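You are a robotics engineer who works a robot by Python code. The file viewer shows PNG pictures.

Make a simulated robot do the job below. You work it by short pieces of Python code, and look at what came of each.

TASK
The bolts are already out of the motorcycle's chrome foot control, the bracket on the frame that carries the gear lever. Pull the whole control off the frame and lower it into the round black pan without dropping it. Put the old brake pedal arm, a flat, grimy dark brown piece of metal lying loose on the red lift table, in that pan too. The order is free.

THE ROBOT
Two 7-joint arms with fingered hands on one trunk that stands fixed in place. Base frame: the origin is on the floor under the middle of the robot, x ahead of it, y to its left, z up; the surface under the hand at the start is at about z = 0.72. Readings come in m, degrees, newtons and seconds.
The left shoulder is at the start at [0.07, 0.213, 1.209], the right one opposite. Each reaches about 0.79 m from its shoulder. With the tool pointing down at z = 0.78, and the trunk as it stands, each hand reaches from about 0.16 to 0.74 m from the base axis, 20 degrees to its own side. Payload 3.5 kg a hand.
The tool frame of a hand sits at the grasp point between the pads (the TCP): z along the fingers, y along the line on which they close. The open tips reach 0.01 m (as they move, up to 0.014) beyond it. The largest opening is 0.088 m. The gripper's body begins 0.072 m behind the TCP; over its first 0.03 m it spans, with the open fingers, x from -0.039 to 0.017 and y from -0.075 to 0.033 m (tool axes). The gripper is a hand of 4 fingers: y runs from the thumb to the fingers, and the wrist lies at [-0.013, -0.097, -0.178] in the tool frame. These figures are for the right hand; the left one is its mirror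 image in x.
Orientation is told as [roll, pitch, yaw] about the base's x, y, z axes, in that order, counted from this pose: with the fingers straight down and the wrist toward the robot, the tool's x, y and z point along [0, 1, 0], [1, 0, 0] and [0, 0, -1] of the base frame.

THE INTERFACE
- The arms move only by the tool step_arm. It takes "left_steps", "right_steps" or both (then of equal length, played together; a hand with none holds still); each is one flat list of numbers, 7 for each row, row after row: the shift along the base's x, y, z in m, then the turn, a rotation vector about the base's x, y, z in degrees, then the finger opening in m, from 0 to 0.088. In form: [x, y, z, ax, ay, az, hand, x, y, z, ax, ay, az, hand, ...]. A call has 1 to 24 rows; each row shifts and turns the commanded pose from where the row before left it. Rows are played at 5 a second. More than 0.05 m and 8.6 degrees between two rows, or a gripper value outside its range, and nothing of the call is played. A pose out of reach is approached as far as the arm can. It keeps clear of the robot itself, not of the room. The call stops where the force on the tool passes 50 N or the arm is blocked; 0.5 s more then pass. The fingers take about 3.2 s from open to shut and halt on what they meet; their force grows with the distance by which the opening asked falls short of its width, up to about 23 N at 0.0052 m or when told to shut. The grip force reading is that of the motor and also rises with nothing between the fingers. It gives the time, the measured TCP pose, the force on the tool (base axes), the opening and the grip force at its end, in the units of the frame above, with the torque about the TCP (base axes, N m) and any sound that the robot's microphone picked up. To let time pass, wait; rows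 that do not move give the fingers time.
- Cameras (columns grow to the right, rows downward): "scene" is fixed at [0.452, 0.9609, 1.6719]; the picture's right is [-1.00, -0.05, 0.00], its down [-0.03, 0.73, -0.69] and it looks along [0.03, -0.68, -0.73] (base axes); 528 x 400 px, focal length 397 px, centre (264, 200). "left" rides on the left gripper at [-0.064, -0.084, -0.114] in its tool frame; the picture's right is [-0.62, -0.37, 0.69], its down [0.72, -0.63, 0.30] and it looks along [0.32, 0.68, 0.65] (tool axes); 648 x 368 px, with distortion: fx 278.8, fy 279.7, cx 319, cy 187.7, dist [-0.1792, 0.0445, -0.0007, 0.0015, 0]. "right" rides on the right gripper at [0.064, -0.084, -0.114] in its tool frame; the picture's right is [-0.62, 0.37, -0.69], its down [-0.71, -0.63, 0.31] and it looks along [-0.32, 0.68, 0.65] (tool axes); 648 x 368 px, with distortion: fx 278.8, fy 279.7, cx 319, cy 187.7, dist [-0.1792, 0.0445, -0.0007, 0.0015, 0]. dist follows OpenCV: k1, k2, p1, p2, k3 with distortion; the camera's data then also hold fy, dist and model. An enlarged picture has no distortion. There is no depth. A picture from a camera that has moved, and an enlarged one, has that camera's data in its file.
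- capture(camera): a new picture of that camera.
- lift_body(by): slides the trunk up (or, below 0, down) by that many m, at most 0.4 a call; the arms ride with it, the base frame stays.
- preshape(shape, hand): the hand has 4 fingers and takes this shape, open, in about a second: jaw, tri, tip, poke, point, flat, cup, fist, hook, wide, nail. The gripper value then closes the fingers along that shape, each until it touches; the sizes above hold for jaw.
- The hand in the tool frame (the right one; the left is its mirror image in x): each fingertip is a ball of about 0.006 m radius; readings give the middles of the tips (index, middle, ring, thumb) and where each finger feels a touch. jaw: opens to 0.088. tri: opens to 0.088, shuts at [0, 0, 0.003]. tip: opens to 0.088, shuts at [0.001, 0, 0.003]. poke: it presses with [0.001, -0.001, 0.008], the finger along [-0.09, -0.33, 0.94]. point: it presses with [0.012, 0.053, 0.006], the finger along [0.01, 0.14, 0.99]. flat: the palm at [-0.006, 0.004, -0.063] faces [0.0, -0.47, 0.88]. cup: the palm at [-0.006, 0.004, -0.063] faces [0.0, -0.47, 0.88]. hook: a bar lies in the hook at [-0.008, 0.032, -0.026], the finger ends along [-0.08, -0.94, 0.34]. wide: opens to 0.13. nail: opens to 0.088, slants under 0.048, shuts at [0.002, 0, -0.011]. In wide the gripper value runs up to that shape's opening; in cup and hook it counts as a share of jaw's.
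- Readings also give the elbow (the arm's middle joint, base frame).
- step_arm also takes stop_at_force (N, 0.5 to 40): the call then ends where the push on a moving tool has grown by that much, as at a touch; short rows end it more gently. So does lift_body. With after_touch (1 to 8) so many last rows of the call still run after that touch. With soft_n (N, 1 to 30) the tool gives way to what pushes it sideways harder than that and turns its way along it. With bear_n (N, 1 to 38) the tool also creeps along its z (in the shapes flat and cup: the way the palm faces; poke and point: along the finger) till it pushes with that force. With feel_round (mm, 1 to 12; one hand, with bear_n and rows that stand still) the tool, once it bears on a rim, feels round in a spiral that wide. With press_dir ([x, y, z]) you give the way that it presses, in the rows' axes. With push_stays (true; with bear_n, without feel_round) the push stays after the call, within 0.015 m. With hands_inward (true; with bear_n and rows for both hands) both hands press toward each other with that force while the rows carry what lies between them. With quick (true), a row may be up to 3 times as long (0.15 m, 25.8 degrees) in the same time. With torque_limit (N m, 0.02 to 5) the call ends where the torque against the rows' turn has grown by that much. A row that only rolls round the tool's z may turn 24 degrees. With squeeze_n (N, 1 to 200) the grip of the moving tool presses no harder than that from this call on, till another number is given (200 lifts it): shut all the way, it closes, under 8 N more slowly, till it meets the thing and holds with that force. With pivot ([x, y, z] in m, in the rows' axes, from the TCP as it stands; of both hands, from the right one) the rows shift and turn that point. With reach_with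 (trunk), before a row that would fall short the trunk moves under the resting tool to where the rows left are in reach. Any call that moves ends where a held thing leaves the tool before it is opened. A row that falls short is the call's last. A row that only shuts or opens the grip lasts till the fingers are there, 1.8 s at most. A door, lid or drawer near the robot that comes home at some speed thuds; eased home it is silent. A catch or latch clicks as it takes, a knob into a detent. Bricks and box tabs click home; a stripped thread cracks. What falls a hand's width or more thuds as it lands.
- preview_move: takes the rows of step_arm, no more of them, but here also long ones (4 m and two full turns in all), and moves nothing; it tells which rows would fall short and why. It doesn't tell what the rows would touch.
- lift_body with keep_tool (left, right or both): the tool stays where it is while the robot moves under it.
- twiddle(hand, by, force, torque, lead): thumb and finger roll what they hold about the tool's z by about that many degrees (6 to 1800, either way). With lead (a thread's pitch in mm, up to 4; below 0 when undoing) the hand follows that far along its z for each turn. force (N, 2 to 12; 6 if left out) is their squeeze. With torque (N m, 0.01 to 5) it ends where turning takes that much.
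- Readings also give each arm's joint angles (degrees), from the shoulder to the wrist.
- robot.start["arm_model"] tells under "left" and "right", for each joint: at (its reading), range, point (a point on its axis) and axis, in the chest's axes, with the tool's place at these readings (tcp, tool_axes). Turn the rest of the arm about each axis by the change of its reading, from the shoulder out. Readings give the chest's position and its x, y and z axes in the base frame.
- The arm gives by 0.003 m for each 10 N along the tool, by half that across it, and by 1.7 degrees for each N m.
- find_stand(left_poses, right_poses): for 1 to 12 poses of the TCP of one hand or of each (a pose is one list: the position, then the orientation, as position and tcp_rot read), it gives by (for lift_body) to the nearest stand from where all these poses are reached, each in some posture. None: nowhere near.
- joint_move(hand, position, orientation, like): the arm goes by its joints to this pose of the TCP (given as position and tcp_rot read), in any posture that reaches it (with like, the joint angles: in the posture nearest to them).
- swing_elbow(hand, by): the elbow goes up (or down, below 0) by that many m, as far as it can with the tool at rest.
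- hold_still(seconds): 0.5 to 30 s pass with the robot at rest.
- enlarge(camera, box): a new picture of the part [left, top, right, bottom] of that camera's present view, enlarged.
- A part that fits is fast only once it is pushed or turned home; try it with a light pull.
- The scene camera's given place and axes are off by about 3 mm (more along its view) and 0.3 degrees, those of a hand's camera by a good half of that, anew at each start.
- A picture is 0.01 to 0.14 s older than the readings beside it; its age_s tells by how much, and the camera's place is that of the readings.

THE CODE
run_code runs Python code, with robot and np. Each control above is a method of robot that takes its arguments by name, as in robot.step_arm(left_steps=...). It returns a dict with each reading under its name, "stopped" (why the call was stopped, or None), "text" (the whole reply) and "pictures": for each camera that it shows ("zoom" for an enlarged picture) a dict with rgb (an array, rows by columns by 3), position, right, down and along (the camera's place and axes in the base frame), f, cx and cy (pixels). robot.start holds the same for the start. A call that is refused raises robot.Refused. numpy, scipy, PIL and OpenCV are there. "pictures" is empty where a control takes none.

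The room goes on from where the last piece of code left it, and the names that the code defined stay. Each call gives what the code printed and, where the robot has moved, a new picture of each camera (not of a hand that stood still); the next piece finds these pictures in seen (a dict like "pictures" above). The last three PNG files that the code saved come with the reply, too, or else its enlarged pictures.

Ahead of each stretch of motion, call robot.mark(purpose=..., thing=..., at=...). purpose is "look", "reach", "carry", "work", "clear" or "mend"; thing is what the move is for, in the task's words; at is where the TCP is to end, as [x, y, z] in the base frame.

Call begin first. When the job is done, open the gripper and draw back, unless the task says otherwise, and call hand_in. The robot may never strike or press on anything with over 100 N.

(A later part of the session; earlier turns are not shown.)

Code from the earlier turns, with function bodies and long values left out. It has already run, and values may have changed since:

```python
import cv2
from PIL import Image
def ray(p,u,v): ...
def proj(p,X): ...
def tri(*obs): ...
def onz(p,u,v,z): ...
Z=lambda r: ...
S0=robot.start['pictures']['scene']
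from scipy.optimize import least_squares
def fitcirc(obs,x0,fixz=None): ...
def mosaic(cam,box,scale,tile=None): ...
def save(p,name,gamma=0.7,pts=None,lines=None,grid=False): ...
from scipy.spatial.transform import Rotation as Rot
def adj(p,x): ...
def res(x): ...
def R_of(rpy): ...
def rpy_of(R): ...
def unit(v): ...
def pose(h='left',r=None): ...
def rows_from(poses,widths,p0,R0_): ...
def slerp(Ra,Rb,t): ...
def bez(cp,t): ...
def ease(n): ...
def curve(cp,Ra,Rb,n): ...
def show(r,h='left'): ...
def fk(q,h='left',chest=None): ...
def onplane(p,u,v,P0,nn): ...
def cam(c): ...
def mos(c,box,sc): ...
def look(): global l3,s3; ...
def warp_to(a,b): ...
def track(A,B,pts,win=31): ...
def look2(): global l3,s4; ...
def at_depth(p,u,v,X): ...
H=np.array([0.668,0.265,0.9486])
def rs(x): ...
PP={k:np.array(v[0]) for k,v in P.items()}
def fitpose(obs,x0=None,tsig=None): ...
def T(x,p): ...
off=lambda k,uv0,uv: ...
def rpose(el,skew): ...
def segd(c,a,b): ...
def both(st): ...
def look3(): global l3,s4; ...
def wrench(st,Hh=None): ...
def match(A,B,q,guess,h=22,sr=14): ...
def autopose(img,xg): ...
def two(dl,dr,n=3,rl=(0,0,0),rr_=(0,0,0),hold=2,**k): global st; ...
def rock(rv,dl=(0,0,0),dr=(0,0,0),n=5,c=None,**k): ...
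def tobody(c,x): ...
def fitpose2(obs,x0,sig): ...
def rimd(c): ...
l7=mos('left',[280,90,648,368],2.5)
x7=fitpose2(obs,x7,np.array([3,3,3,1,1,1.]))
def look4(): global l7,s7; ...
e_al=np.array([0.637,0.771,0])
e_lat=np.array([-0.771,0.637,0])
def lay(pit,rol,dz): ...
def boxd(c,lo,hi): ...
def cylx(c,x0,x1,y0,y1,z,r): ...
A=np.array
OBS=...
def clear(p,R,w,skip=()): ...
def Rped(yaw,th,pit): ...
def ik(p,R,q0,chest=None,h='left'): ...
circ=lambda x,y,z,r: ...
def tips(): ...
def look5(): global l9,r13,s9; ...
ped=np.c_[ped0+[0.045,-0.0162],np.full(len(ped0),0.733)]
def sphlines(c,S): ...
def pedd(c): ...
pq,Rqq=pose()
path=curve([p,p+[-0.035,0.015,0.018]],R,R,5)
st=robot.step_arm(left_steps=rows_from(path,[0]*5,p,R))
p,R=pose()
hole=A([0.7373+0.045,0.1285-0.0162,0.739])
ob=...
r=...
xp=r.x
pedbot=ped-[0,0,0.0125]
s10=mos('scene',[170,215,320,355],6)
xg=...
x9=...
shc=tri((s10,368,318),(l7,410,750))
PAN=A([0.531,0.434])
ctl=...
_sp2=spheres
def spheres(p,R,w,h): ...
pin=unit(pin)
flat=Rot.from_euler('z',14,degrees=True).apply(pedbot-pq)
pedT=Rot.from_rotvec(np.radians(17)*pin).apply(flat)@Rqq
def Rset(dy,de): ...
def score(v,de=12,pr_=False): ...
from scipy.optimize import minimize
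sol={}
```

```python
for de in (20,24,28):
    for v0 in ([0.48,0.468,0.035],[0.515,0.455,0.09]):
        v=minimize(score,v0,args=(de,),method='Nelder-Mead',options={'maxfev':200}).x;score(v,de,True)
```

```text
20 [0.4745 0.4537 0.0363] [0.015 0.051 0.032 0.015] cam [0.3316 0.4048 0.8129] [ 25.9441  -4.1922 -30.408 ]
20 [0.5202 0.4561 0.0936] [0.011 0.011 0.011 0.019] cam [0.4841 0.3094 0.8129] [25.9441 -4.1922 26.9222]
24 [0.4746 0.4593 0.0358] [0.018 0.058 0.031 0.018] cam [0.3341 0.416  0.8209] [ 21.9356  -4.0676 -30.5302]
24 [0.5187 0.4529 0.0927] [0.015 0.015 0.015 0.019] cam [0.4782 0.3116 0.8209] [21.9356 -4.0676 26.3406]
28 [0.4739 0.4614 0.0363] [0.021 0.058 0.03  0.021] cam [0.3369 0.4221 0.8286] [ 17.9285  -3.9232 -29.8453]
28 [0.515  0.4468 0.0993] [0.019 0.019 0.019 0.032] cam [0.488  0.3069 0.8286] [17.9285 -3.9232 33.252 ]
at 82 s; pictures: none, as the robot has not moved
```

```python
v=minimize(score,[0.474,0.452,0.036],args=(15,),method='Nelder-Mead',options={'maxfev':200}).x;score(v,15,True)
score([0.474,0.454,0.037],15,True)
Pset=A([0.474,0.454,0.74]);Rs=Rset(37,15)
p,R=pose();n=24
cp=[p,[0.64,0.17,0.825],[0.50,0.17,0.86],[0.47,0.32,0.96],[0.474,0.45,0.94],[0.474,0.454,0.82]]
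path=[(bez(cp,t),Rset(37*np.clip((t-0.25)/0.65,0,1),8*np.clip((t-0.6)/0.4,0,1))) for t in ease(n)]
ped45=Rot.from_rotvec(np.radians(45)*pin).apply(flat)@Rqq
def pclear(p,R,pts):
    W=p+pts@R.T;o={k:min(f(c) for c in W[[3,5,6,11,13,14,15]]) for k,f in OBS.items()};k=min(o,key=o.get);return '%s %.3f'%(k,o[k])
for a,b in path: print(a,clear(a,b,0.03)[:38],'|',pclear(a,b,pedT),'|',pclear(a,b,ped45))
rows=rows_from(path,[0]*n,p,R);print(robot.preview_move(left_steps=rows)['text'])
```

```text
15 [0.4757 0.4338 0.0334] [0.009 0.03  0.031 0.009] cam [0.3271 0.3873 0.8024] [ 30.9563  -4.3192 -33.655 ]
15 [0.474, 0.454, 0.037] [0.008 0.05  0.031 0.016] cam [0.3286 0.3982 0.8024] [ 30.9563  -4.3192 -30.0367]
[0.7124 0.1522 0.7751] cover 0.025(12) rail 0.027(7) case 0.0 | table 0.015 | table -0.021
[0.702  0.1544 0.7815] rail 0.026(7) cover 0.026(14) case 0.0 | table 0.021 | table -0.015
[0.6886 0.1571 0.7892] cover 0.023(14) rail 0.028(7) case 0.0 | table 0.029 | table -0.007
[0.6723 0.1605 0.798 ] cover 0.021(11) case 0.031(10) rail 0. | table 0.038 | table 0.002
[0.6535 0.1651 0.808 ] cover 0.019(11) case 0.031(7) rail 0.0 | table 0.048 | table 0.012
[0.6328 0.1713 0.8191] cover 0.020(10) case 0.028(7) rail 0.0 | table 0.059 | table 0.023
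[0.611  0.1799 0.8311] cover 0.021(10) case 0.038(5) pan 0.06 | table 0.071 | wrench 0.030
[0.5889 0.1913 0.8439] cover 0.016(7) case 0.043(5) pan 0.065 | pan 0.069 | wrench 0.037
[0.5675 0.2059 0.8572] cover 0.024(7) case 0.057(5) pan 0.059 | pan 0.055 | pan 0.053
[0.5475 0.2239 0.8704] cover 0.035(5) pan 0.059(3) case 0.073 | pan 0.049 | pan 0.043
[0.5297 0.2451 0.883 ] cover 0.050(5) pan 0.066(3) case 0.091 | pan 0.047 | pan 0.030
[0.5145 0.2689 0.8942] cover 0.069(5) pan 0.078(3) fplate 0.1 | pan 0.048 | pan 0.013
[0.502  0.2946 0.9033] pan 0.085(0) cover 0.092(5) fplate 0.1 | ctrl 0.053 | pan 0.032
[0.4923 0.321  0.9094] pan 0.096(0) ctrl 0.113(3) cover 0.117 | ctrl 0.052 | ctrl 0.040
[0.4852 0.3471 0.9121] ctrl 0.103(1) pan 0.108(0) fplate 0.13 | ctrl 0.027 | ctrl 0.041
[0.4803 0.3718 0.911 ] ctrl 0.091(1) pan 0.119(0) fplate 0.15 | ctrl 0.012 | ctrl 0.023
[0.4771 0.3939 0.9061] ctrl 0.081(1) pan 0.123(3) fplate 0.16 | ctrl 0.017 | ctrl 0.019
[0.4753 0.4127 0.8975] ctrl 0.074(1) pan 0.118(3) table 0.166 | ctrl 0.008 | ctrl 0.013
[0.4744 0.4277 0.886 ] ctrl 0.067(0) pan 0.109(3) table 0.154 | ctrl 0.001 | ctrl 0.004
[0.474  0.4389 0.8724] ctrl 0.063(0) pan 0.098(3) table 0.141 | ctrl 0.004 | ctrl 0.010
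[0.4739 0.4465 0.8578] ctrl 0.061(1) pan 0.088(8) table 0.126 | ctrl 0.010 | ctrl 0.016
[0.474  0.451  0.8434] ctrl 0.058(4) pan 0.078(13) table 0.11 | ctrl 0.020 | ctrl 0.027
[0.474  0.4532 0.8304] ctrl 0.054(5) pan 0.068(13) table 0.09 | ctrl 0.022 | table 0.027
[0.474 0.454 0.82 ] ctrl 0.051(5) pan 0.059(13) table 0.08 | ctrl 0.023 | table 0.016
every row is in reach
left fingertips at the last pose, as now bent (base frame): [[0.492, 0.438, 0.815], [0.485, 0.453, 0.827], [0.493, 0.462, 0.836], [0.457, 0.461, 0.815]]
at 82 s; pictures: scene
```

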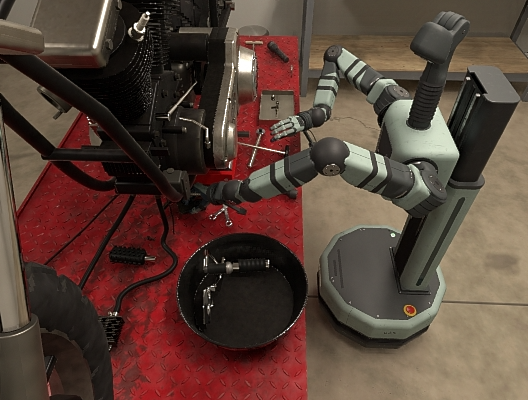

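```python
score([0.473,0.46,0.042],17,True)
Pset=A([0.473,0.46,0.74]);Rs=Rset(42,17)
cp=[p,[0.63,0.17,0.82],[0.49,0.17,0.855],[0.435,0.33,0.96],[0.445,0.47,0.94],[0.470,0.462,0.825]]
path=[(bez(cp,t),Rset(42*np.clip((t-0.25)/0.55,0,1),9*np.clip((t-0.6)/0.4,0,1))) for t in ease(n)]
for a,b in path: print(a,clear(a,b,0.03)[:38],'|',pclear(a,b,pedT),'|',pclear(a,b,ped45))
rows=rows_from(path,[0]*n,p,R);print(robot.preview_move(left_steps=rows)['text'])
```

```text
17 [0.473, 0.46, 0.042] [0.011 0.058 0.032 0.026] cam [0.334  0.3938 0.8067] [ 28.9512  -4.2723 -24.8865]
[0.7115 0.1522 0.7747] cover 0.025(12) rail 0.027(7) case 0.0 | table 0.015 | table -0.022
[0.7001 0.1544 0.7805] cover 0.027(14) rail 0.027(7) case 0.0 | table 0.020 | table -0.016
[0.6854 0.1571 0.7876] cover 0.025(14) rail 0.032(7) case 0.0 | table 0.028 | table -0.009
[0.6678 0.1606 0.7959] cover 0.023(11) case 0.034(10) rail 0. | table 0.036 | table -0.000
[0.6475 0.1653 0.8054] cover 0.023(11) case 0.034(7) rail 0.0 | table 0.045 | table 0.009
[0.6251 0.1719 0.8161] cover 0.025(10) case 0.035(7) rail 0.0 | table 0.056 | table 0.020
[0.6014 0.1809 0.8279] cover 0.027(7) case 0.045(5) pan 0.068 | wrench 0.065 | wrench 0.022
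[0.5774 0.193  0.8406] cover 0.024(7) case 0.054(5) pan 0.060 | pan 0.063 | wrench 0.036
[0.5538 0.2085 0.8539] cover 0.036(7) pan 0.054(3) case 0.070 | pan 0.048 | pan 0.047
[0.5316 0.2276 0.8674] cover 0.047(5) pan 0.055(3) case 0.089 | pan 0.043 | pan 0.037
[0.5115 0.2501 0.8804] pan 0.064(3) cover 0.065(5) case 0.109 | pan 0.037 | pan 0.017
[0.4942 0.2754 0.892 ] pan 0.075(0) cover 0.088(5) fplate 0.1 | pan 0.051 | pan 0.014
[0.48   0.3026 0.9016] pan 0.084(0) cover 0.112(5) ctrl 0.127 | ctrl 0.063 | ctrl 0.044
[0.4692 0.3305 0.9084] pan 0.097(0) ctrl 0.119(1) cover 0.138 | ctrl 0.037 | ctrl 0.057
[0.4616 0.358  0.9117] ctrl 0.109(1) pan 0.109(0) fplate 0.15 | ctrl 0.026 | ctrl 0.042
[0.4569 0.3837 0.9112] ctrl 0.101(1) pan 0.112(3) fplate 0.17 | ctrl 0.035 | ctrl 0.039
[0.4549 0.4065 0.9069] ctrl 0.095(0) pan 0.110(3) table 0.175 | ctrl 0.025 | ctrl 0.026
[0.4549 0.4255 0.899 ] ctrl 0.089(0) pan 0.105(3) table 0.167 | ctrl 0.026 | ctrl 0.019
[0.4564 0.4404 0.8882] ctrl 0.084(0) pan 0.096(3) table 0.156 | ctrl 0.028 | ctrl 0.023
[0.459  0.4511 0.8752] ctrl 0.079(0) pan 0.086(3) table 0.143 | ctrl 0.027 | ctrl 0.025
[0.462  0.4577 0.8613] ctrl 0.072(4) pan 0.078(3) table 0.129 | ctrl 0.029 | ctrl 0.028
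[0.4651 0.4612 0.8474] ctrl 0.065(4) pan 0.071(3) table 0.116 | ctrl 0.033 | ctrl 0.034
[0.4678 0.4622 0.835 ] ctrl 0.060(4) pan 0.067(3) table 0.103 | ctrl 0.036 | table 0.031
[0.47  0.462 0.825] ctrl 0.057(4) pan 0.064(8) table 0.093 | ctrl 0.033 | table 0.021
every row is in reach
left fingertips at the last pose, as now bent (base frame): [[0.489, 0.447, 0.82], [0.481, 0.463, 0.831], [0.488, 0.472, 0.84], [0.452, 0.467, 0.82]]
at 82 s; pictures: scene
```

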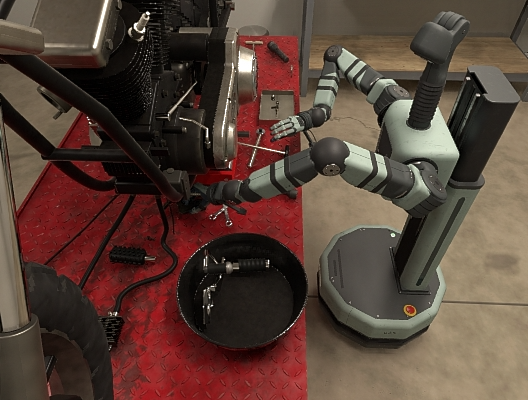

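```python
robot.mark(purpose='carry',thing='old brake pedal arm',at=[0.473,0.46,0.742])
st=robot.step_arm(left_steps=rows);show(st)
def look6():
    global s11,l11
    p,R=pose();W=p+pedT@R.T
    s11=mos('scene',[170,215,340,355],6);save(s11,'b.png',gamma=0.5)
    l11=mos('left',[250,100,480,330],3.2);save(l11,'a.png',gamma=0.5)
look6()
```

```text
stopped None t 87.5
left_position [0.4672, 0.462, 0.8247]
left_tcp_rot [37.3, -4.7, -25.4]
left_contact_force [-0.8, 0.0, -4.0]
left_wrist_torque [0.01, 0.04, -0.02]
left_width 0.0228
left_grasp_force 23.0
left_shape jaw
left_fingertips [[-0.0063, 0.0234, 0.0042], [0.0089, 0.0113, 0.0], [0.0228, 0.0142, 0.0001], [-0.0021, -0.018, 0.0017]]
left_touch [[-0.0069, 0.0214, 0.0043], None, None, [-0.0026, -0.0135, 0.001]]
left_joint angles [150.3, 3.0, -56.1, 121.6, -48.6, 15.7, -68.8]
left_elbow [0.229, 0.2538, 1.1661]
left joints allow a turn about the tool's z of [180.0, -40.0]
chest position [0.0024, -0.0003, 0.9186]
at 88 s; pictures: scene, left, b.png, a.png
```

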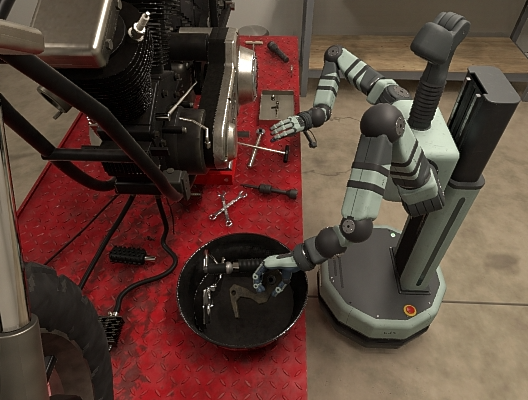

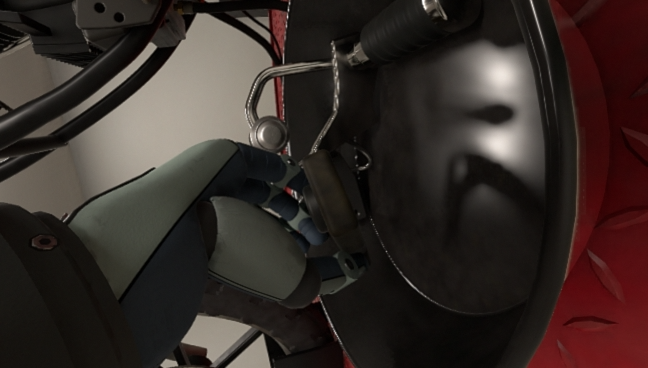

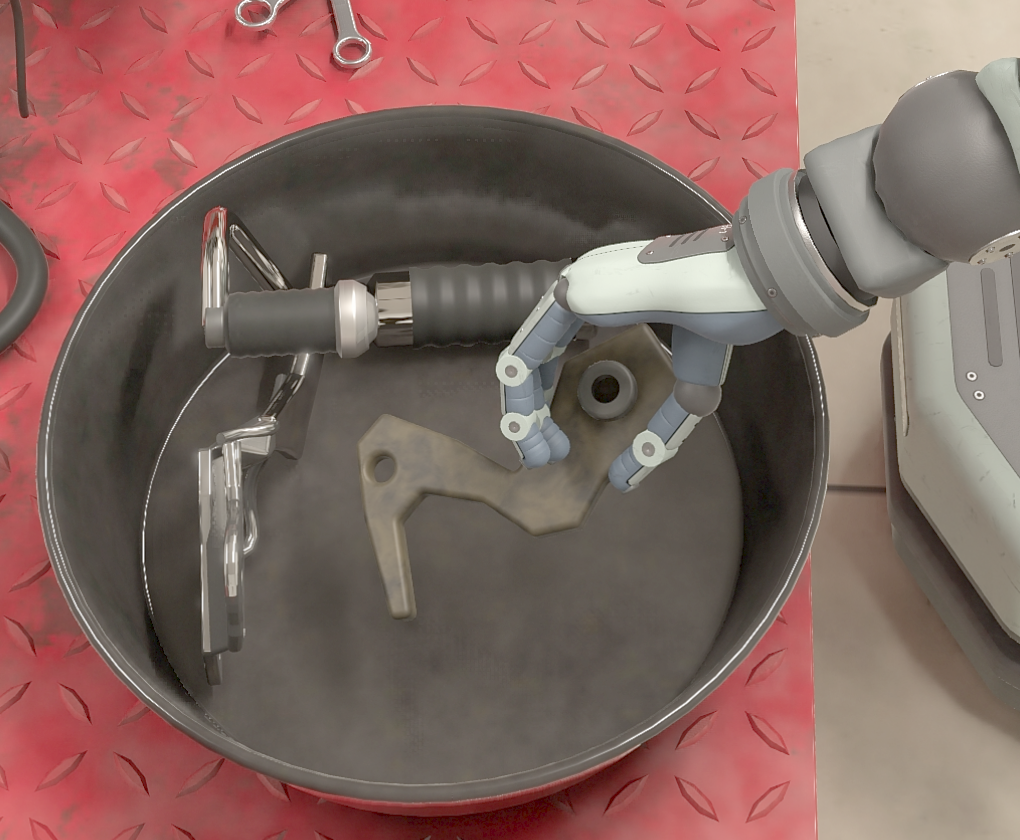

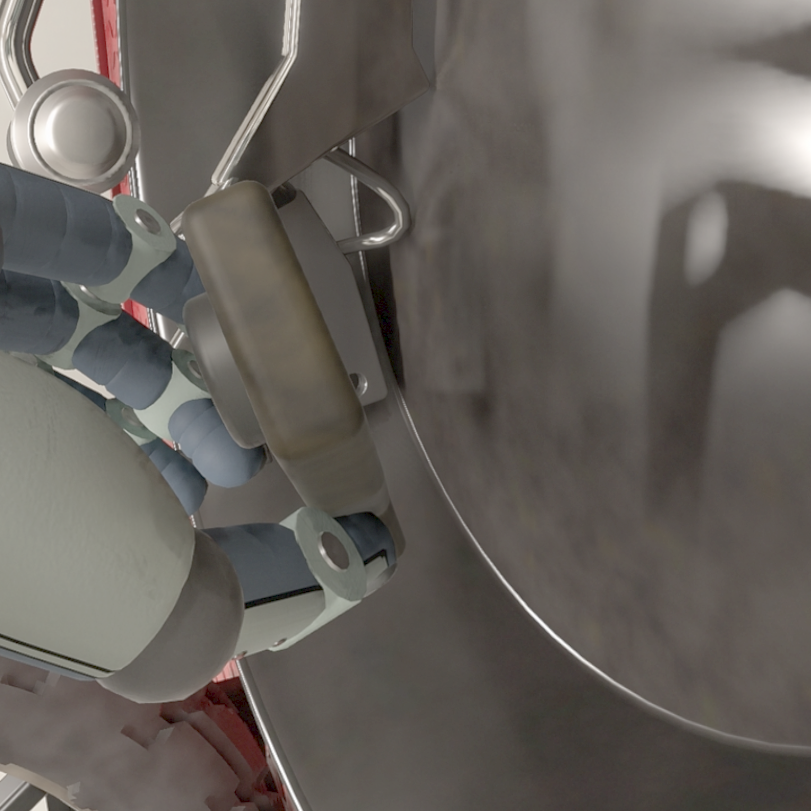

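```python
p,R=pose();Rs=Rset(42,16);n=10
path=[(bez([p,[0.473,0.46,0.78],[0.472,0.458,0.741]],t),slerp(R,Rs,t)) for t in ease(n)]
print(clear(*path[-1],0.05))
st=robot.step_arm(left_steps=rows_from(path,[0]*n,p,R),stop_at_force=6);show(st);look6()
```

```text
table 0.009(3) pan 0.010(11) ctrl 0.056(4) fplate 0.250(7)
stopped None t 91.4
left_position [0.4735, 0.4572, 0.7419]
left_tcp_rot [29.6, -4.2, -24.8]
left_contact_force [0.3, -0.3, -2.0]
left_wrist_torque [0.07, -0.02, -0.04]
left_width 0.0231
left_grasp_force 23.0
left_shape jaw
left_fingertips [[-0.0042, 0.0233, 0.0041], [0.0086, 0.0094, 0.0], [0.0228, 0.0142, 0.0001], [0.0009, -0.0182, 0.0016]]
left_touch [[-0.0043, 0.0199, 0.0024], [0.006, 0.0083, 0.006], None, [-0.0009, -0.0144, 0.0017]]
left_joint angles [140.4, 11.9, -50.1, 117.4, -48.5, 19.2, -68.4]
left_elbow [0.2691, 0.2962, 1.1258]
left joints allow a turn about the tool's z of [180.0, -40.0]
chest position [0.0023, -0.0004, 0.9186]
at 91 s; pictures: scene, left, b.png, a.png
```

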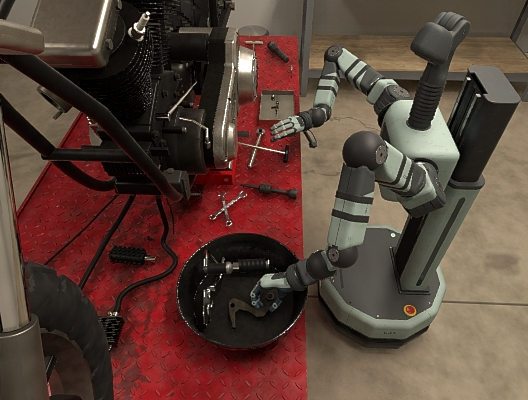

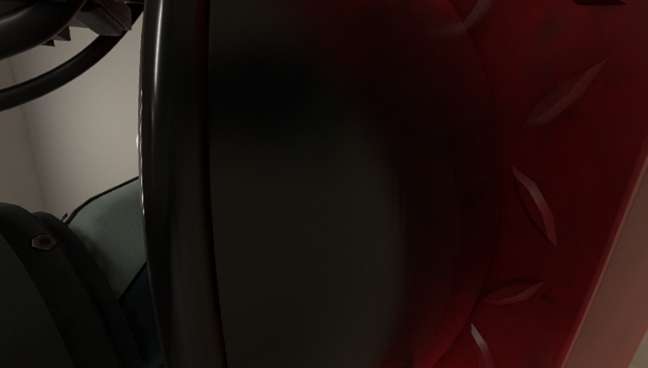

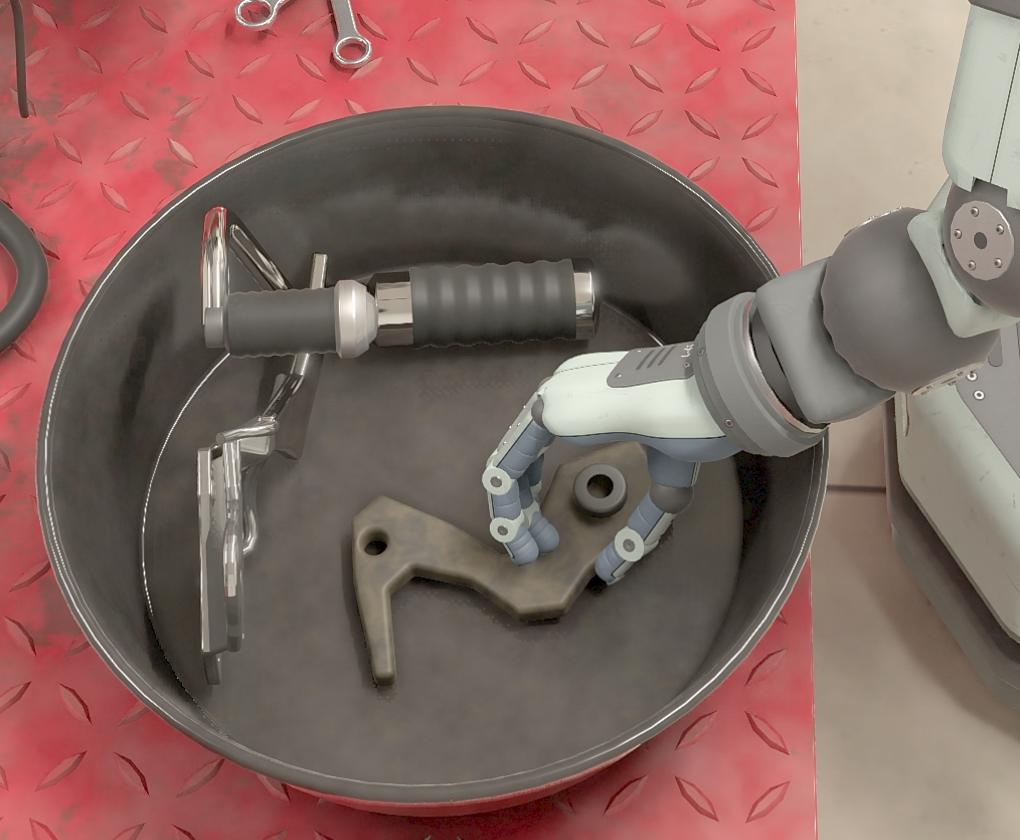

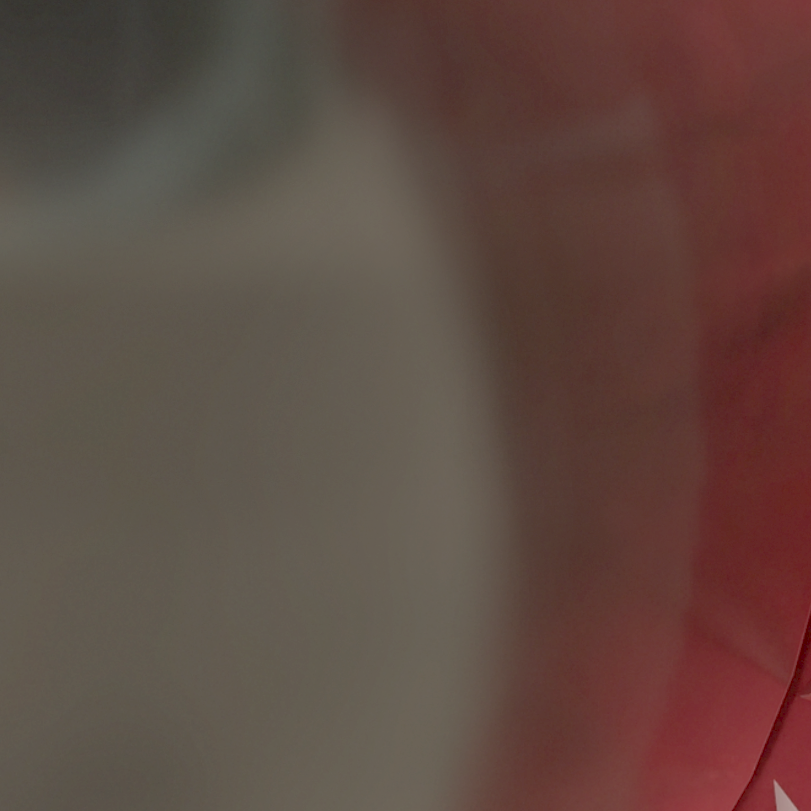

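```python
st=robot.step_arm(left_steps=[0,0,-0.0025,0,0,0,0]*2,stop_at_force=4);print(st['stopped'],st['left_position'],st['left_contact_force'])
p,R=pose();end=A([0.455,0.455,0.93])
robot.mark(purpose='clear',thing='old brake pedal arm',at=[float(a) for a in end])
n=10;rows=[0,0,0,0,0,0,0.054]+rows_from(curve([p,p+[0,0,0.1],end],R,R,n),np.linspace(0.054,0.08,n),p,R)
st=robot.step_arm(left_steps=rows);show(st)
s12=mos('scene',[170,215,320,355],6);save(s12,'a.png',gamma=0.55)
now=robot.capture(camera='scene')['pictures']['scene']['rgb']
im=np.hstack([S0['rgb'][20:380,80:320],now[20:380,80:320]]);Image.fromarray(cv2.resize(im,None,fx=2.5,fy=2.5,interpolation=cv2.INTER_CUBIC)).save('b.png')
s13=mos('scene',[140,115,295,230],7);save(s13,'c.png')
```

```text
None [0.474, 0.4563, 0.7372] [0.1, -0.7, -0.1]
stopped None t 96.6
left_position [0.4541, 0.4566, 0.9282]
left_tcp_rot [29.6, -4.1, -24.7]
left_contact_force [-0.5, 0.7, 0.3]
left_wrist_torque [0.03, -0.02, 0.0]
left_width 0.081
left_grasp_force 0.0
left_shape jaw
left_fingertips [[-0.0059, 0.0456, 0.0038], [0.0085, 0.0468, 0.0032], [0.0232, 0.0453, 0.0001], [0.0004, -0.0468, 0.0012]]
left_joint angles [159.1, -3.0, -64.6, 110.7, -55.9, -8.8, -52.8]
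left_elbow [0.1894, 0.2231, 1.1909]
left joints allow a turn about the tool's z of [140.0, -40.0]
chest position [0.0015, 0.0, 0.9186]
at 97 s; pictures: scene, left, a.png, b.png, c.png
```

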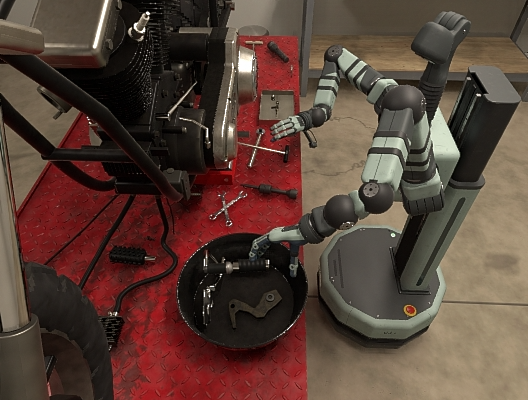

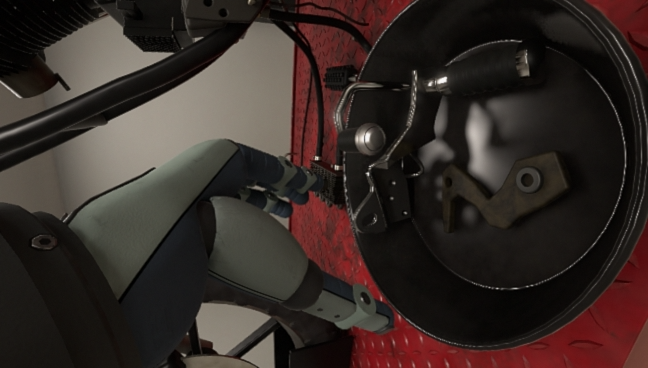

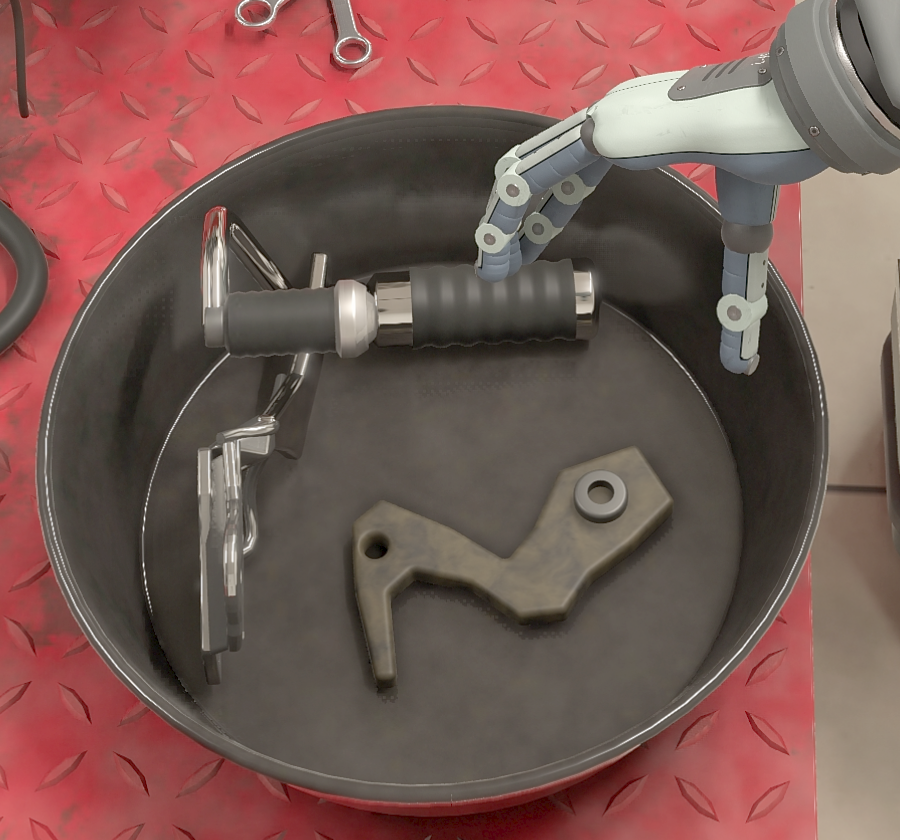

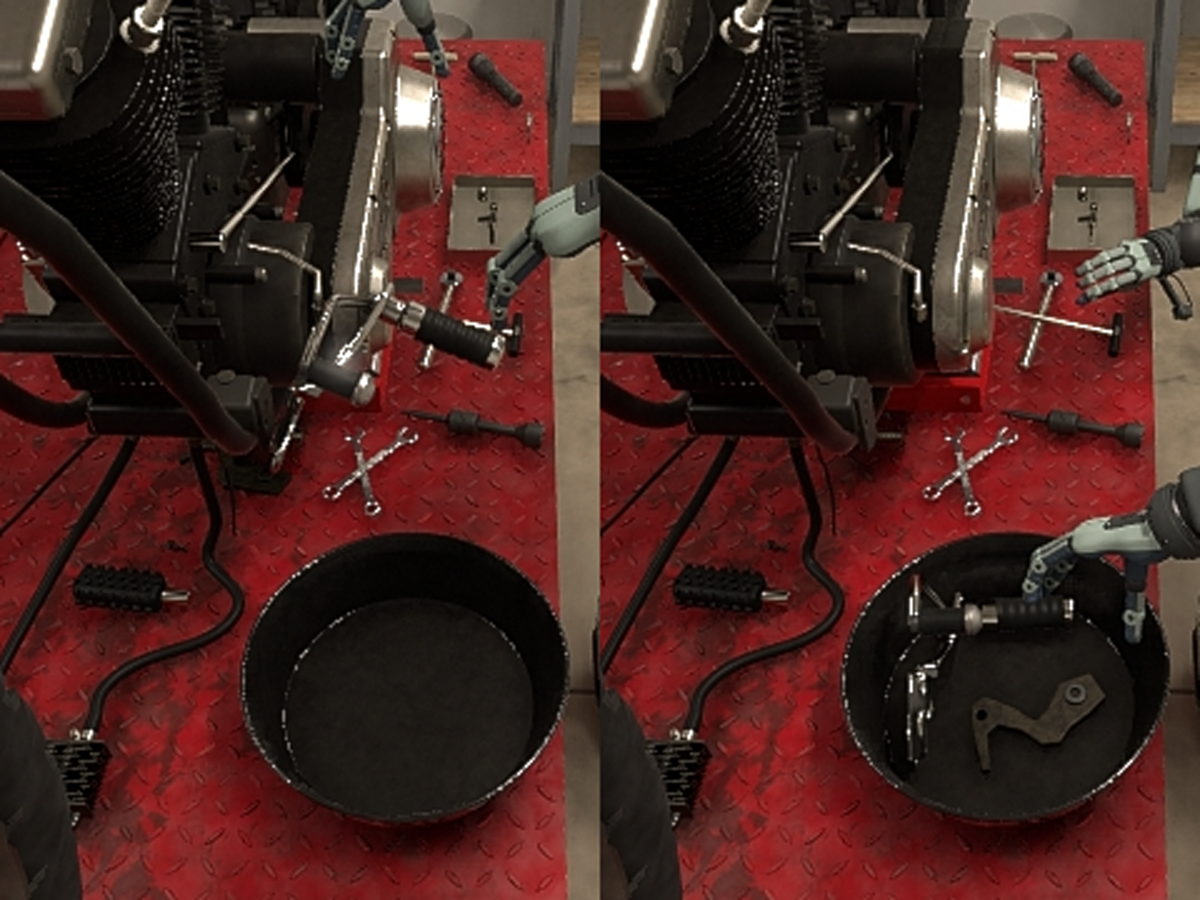

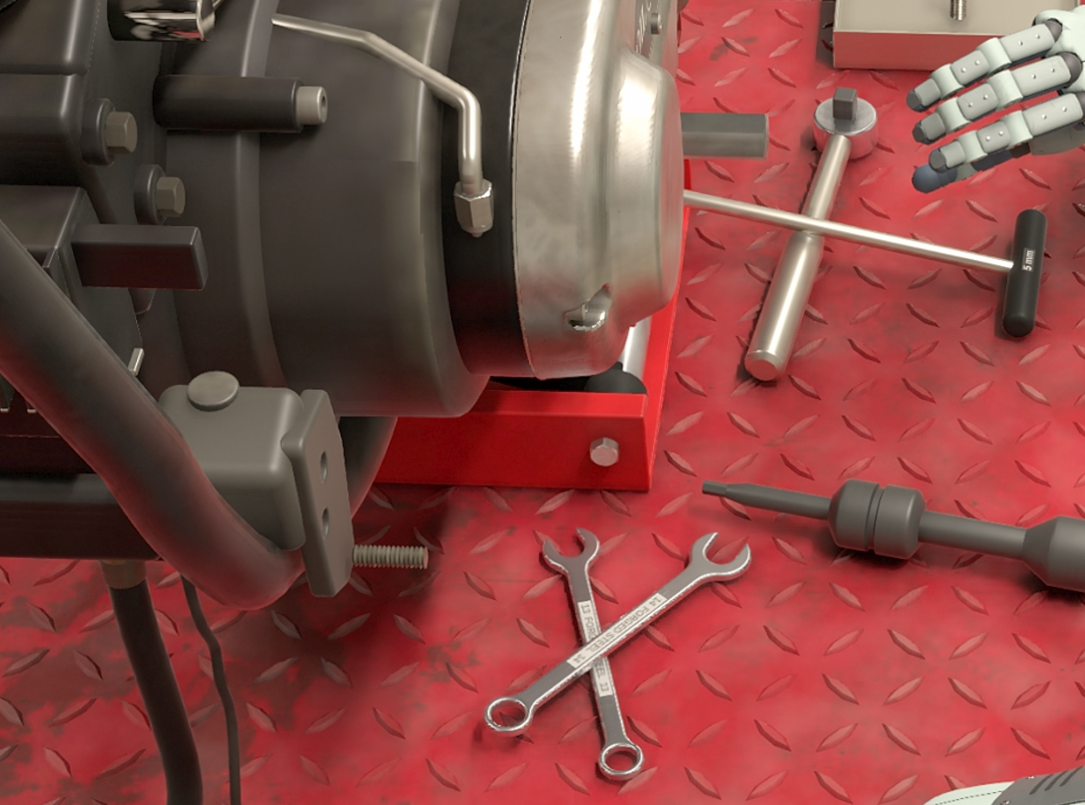

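Request:
hand_in()

```text
Handed in.
```

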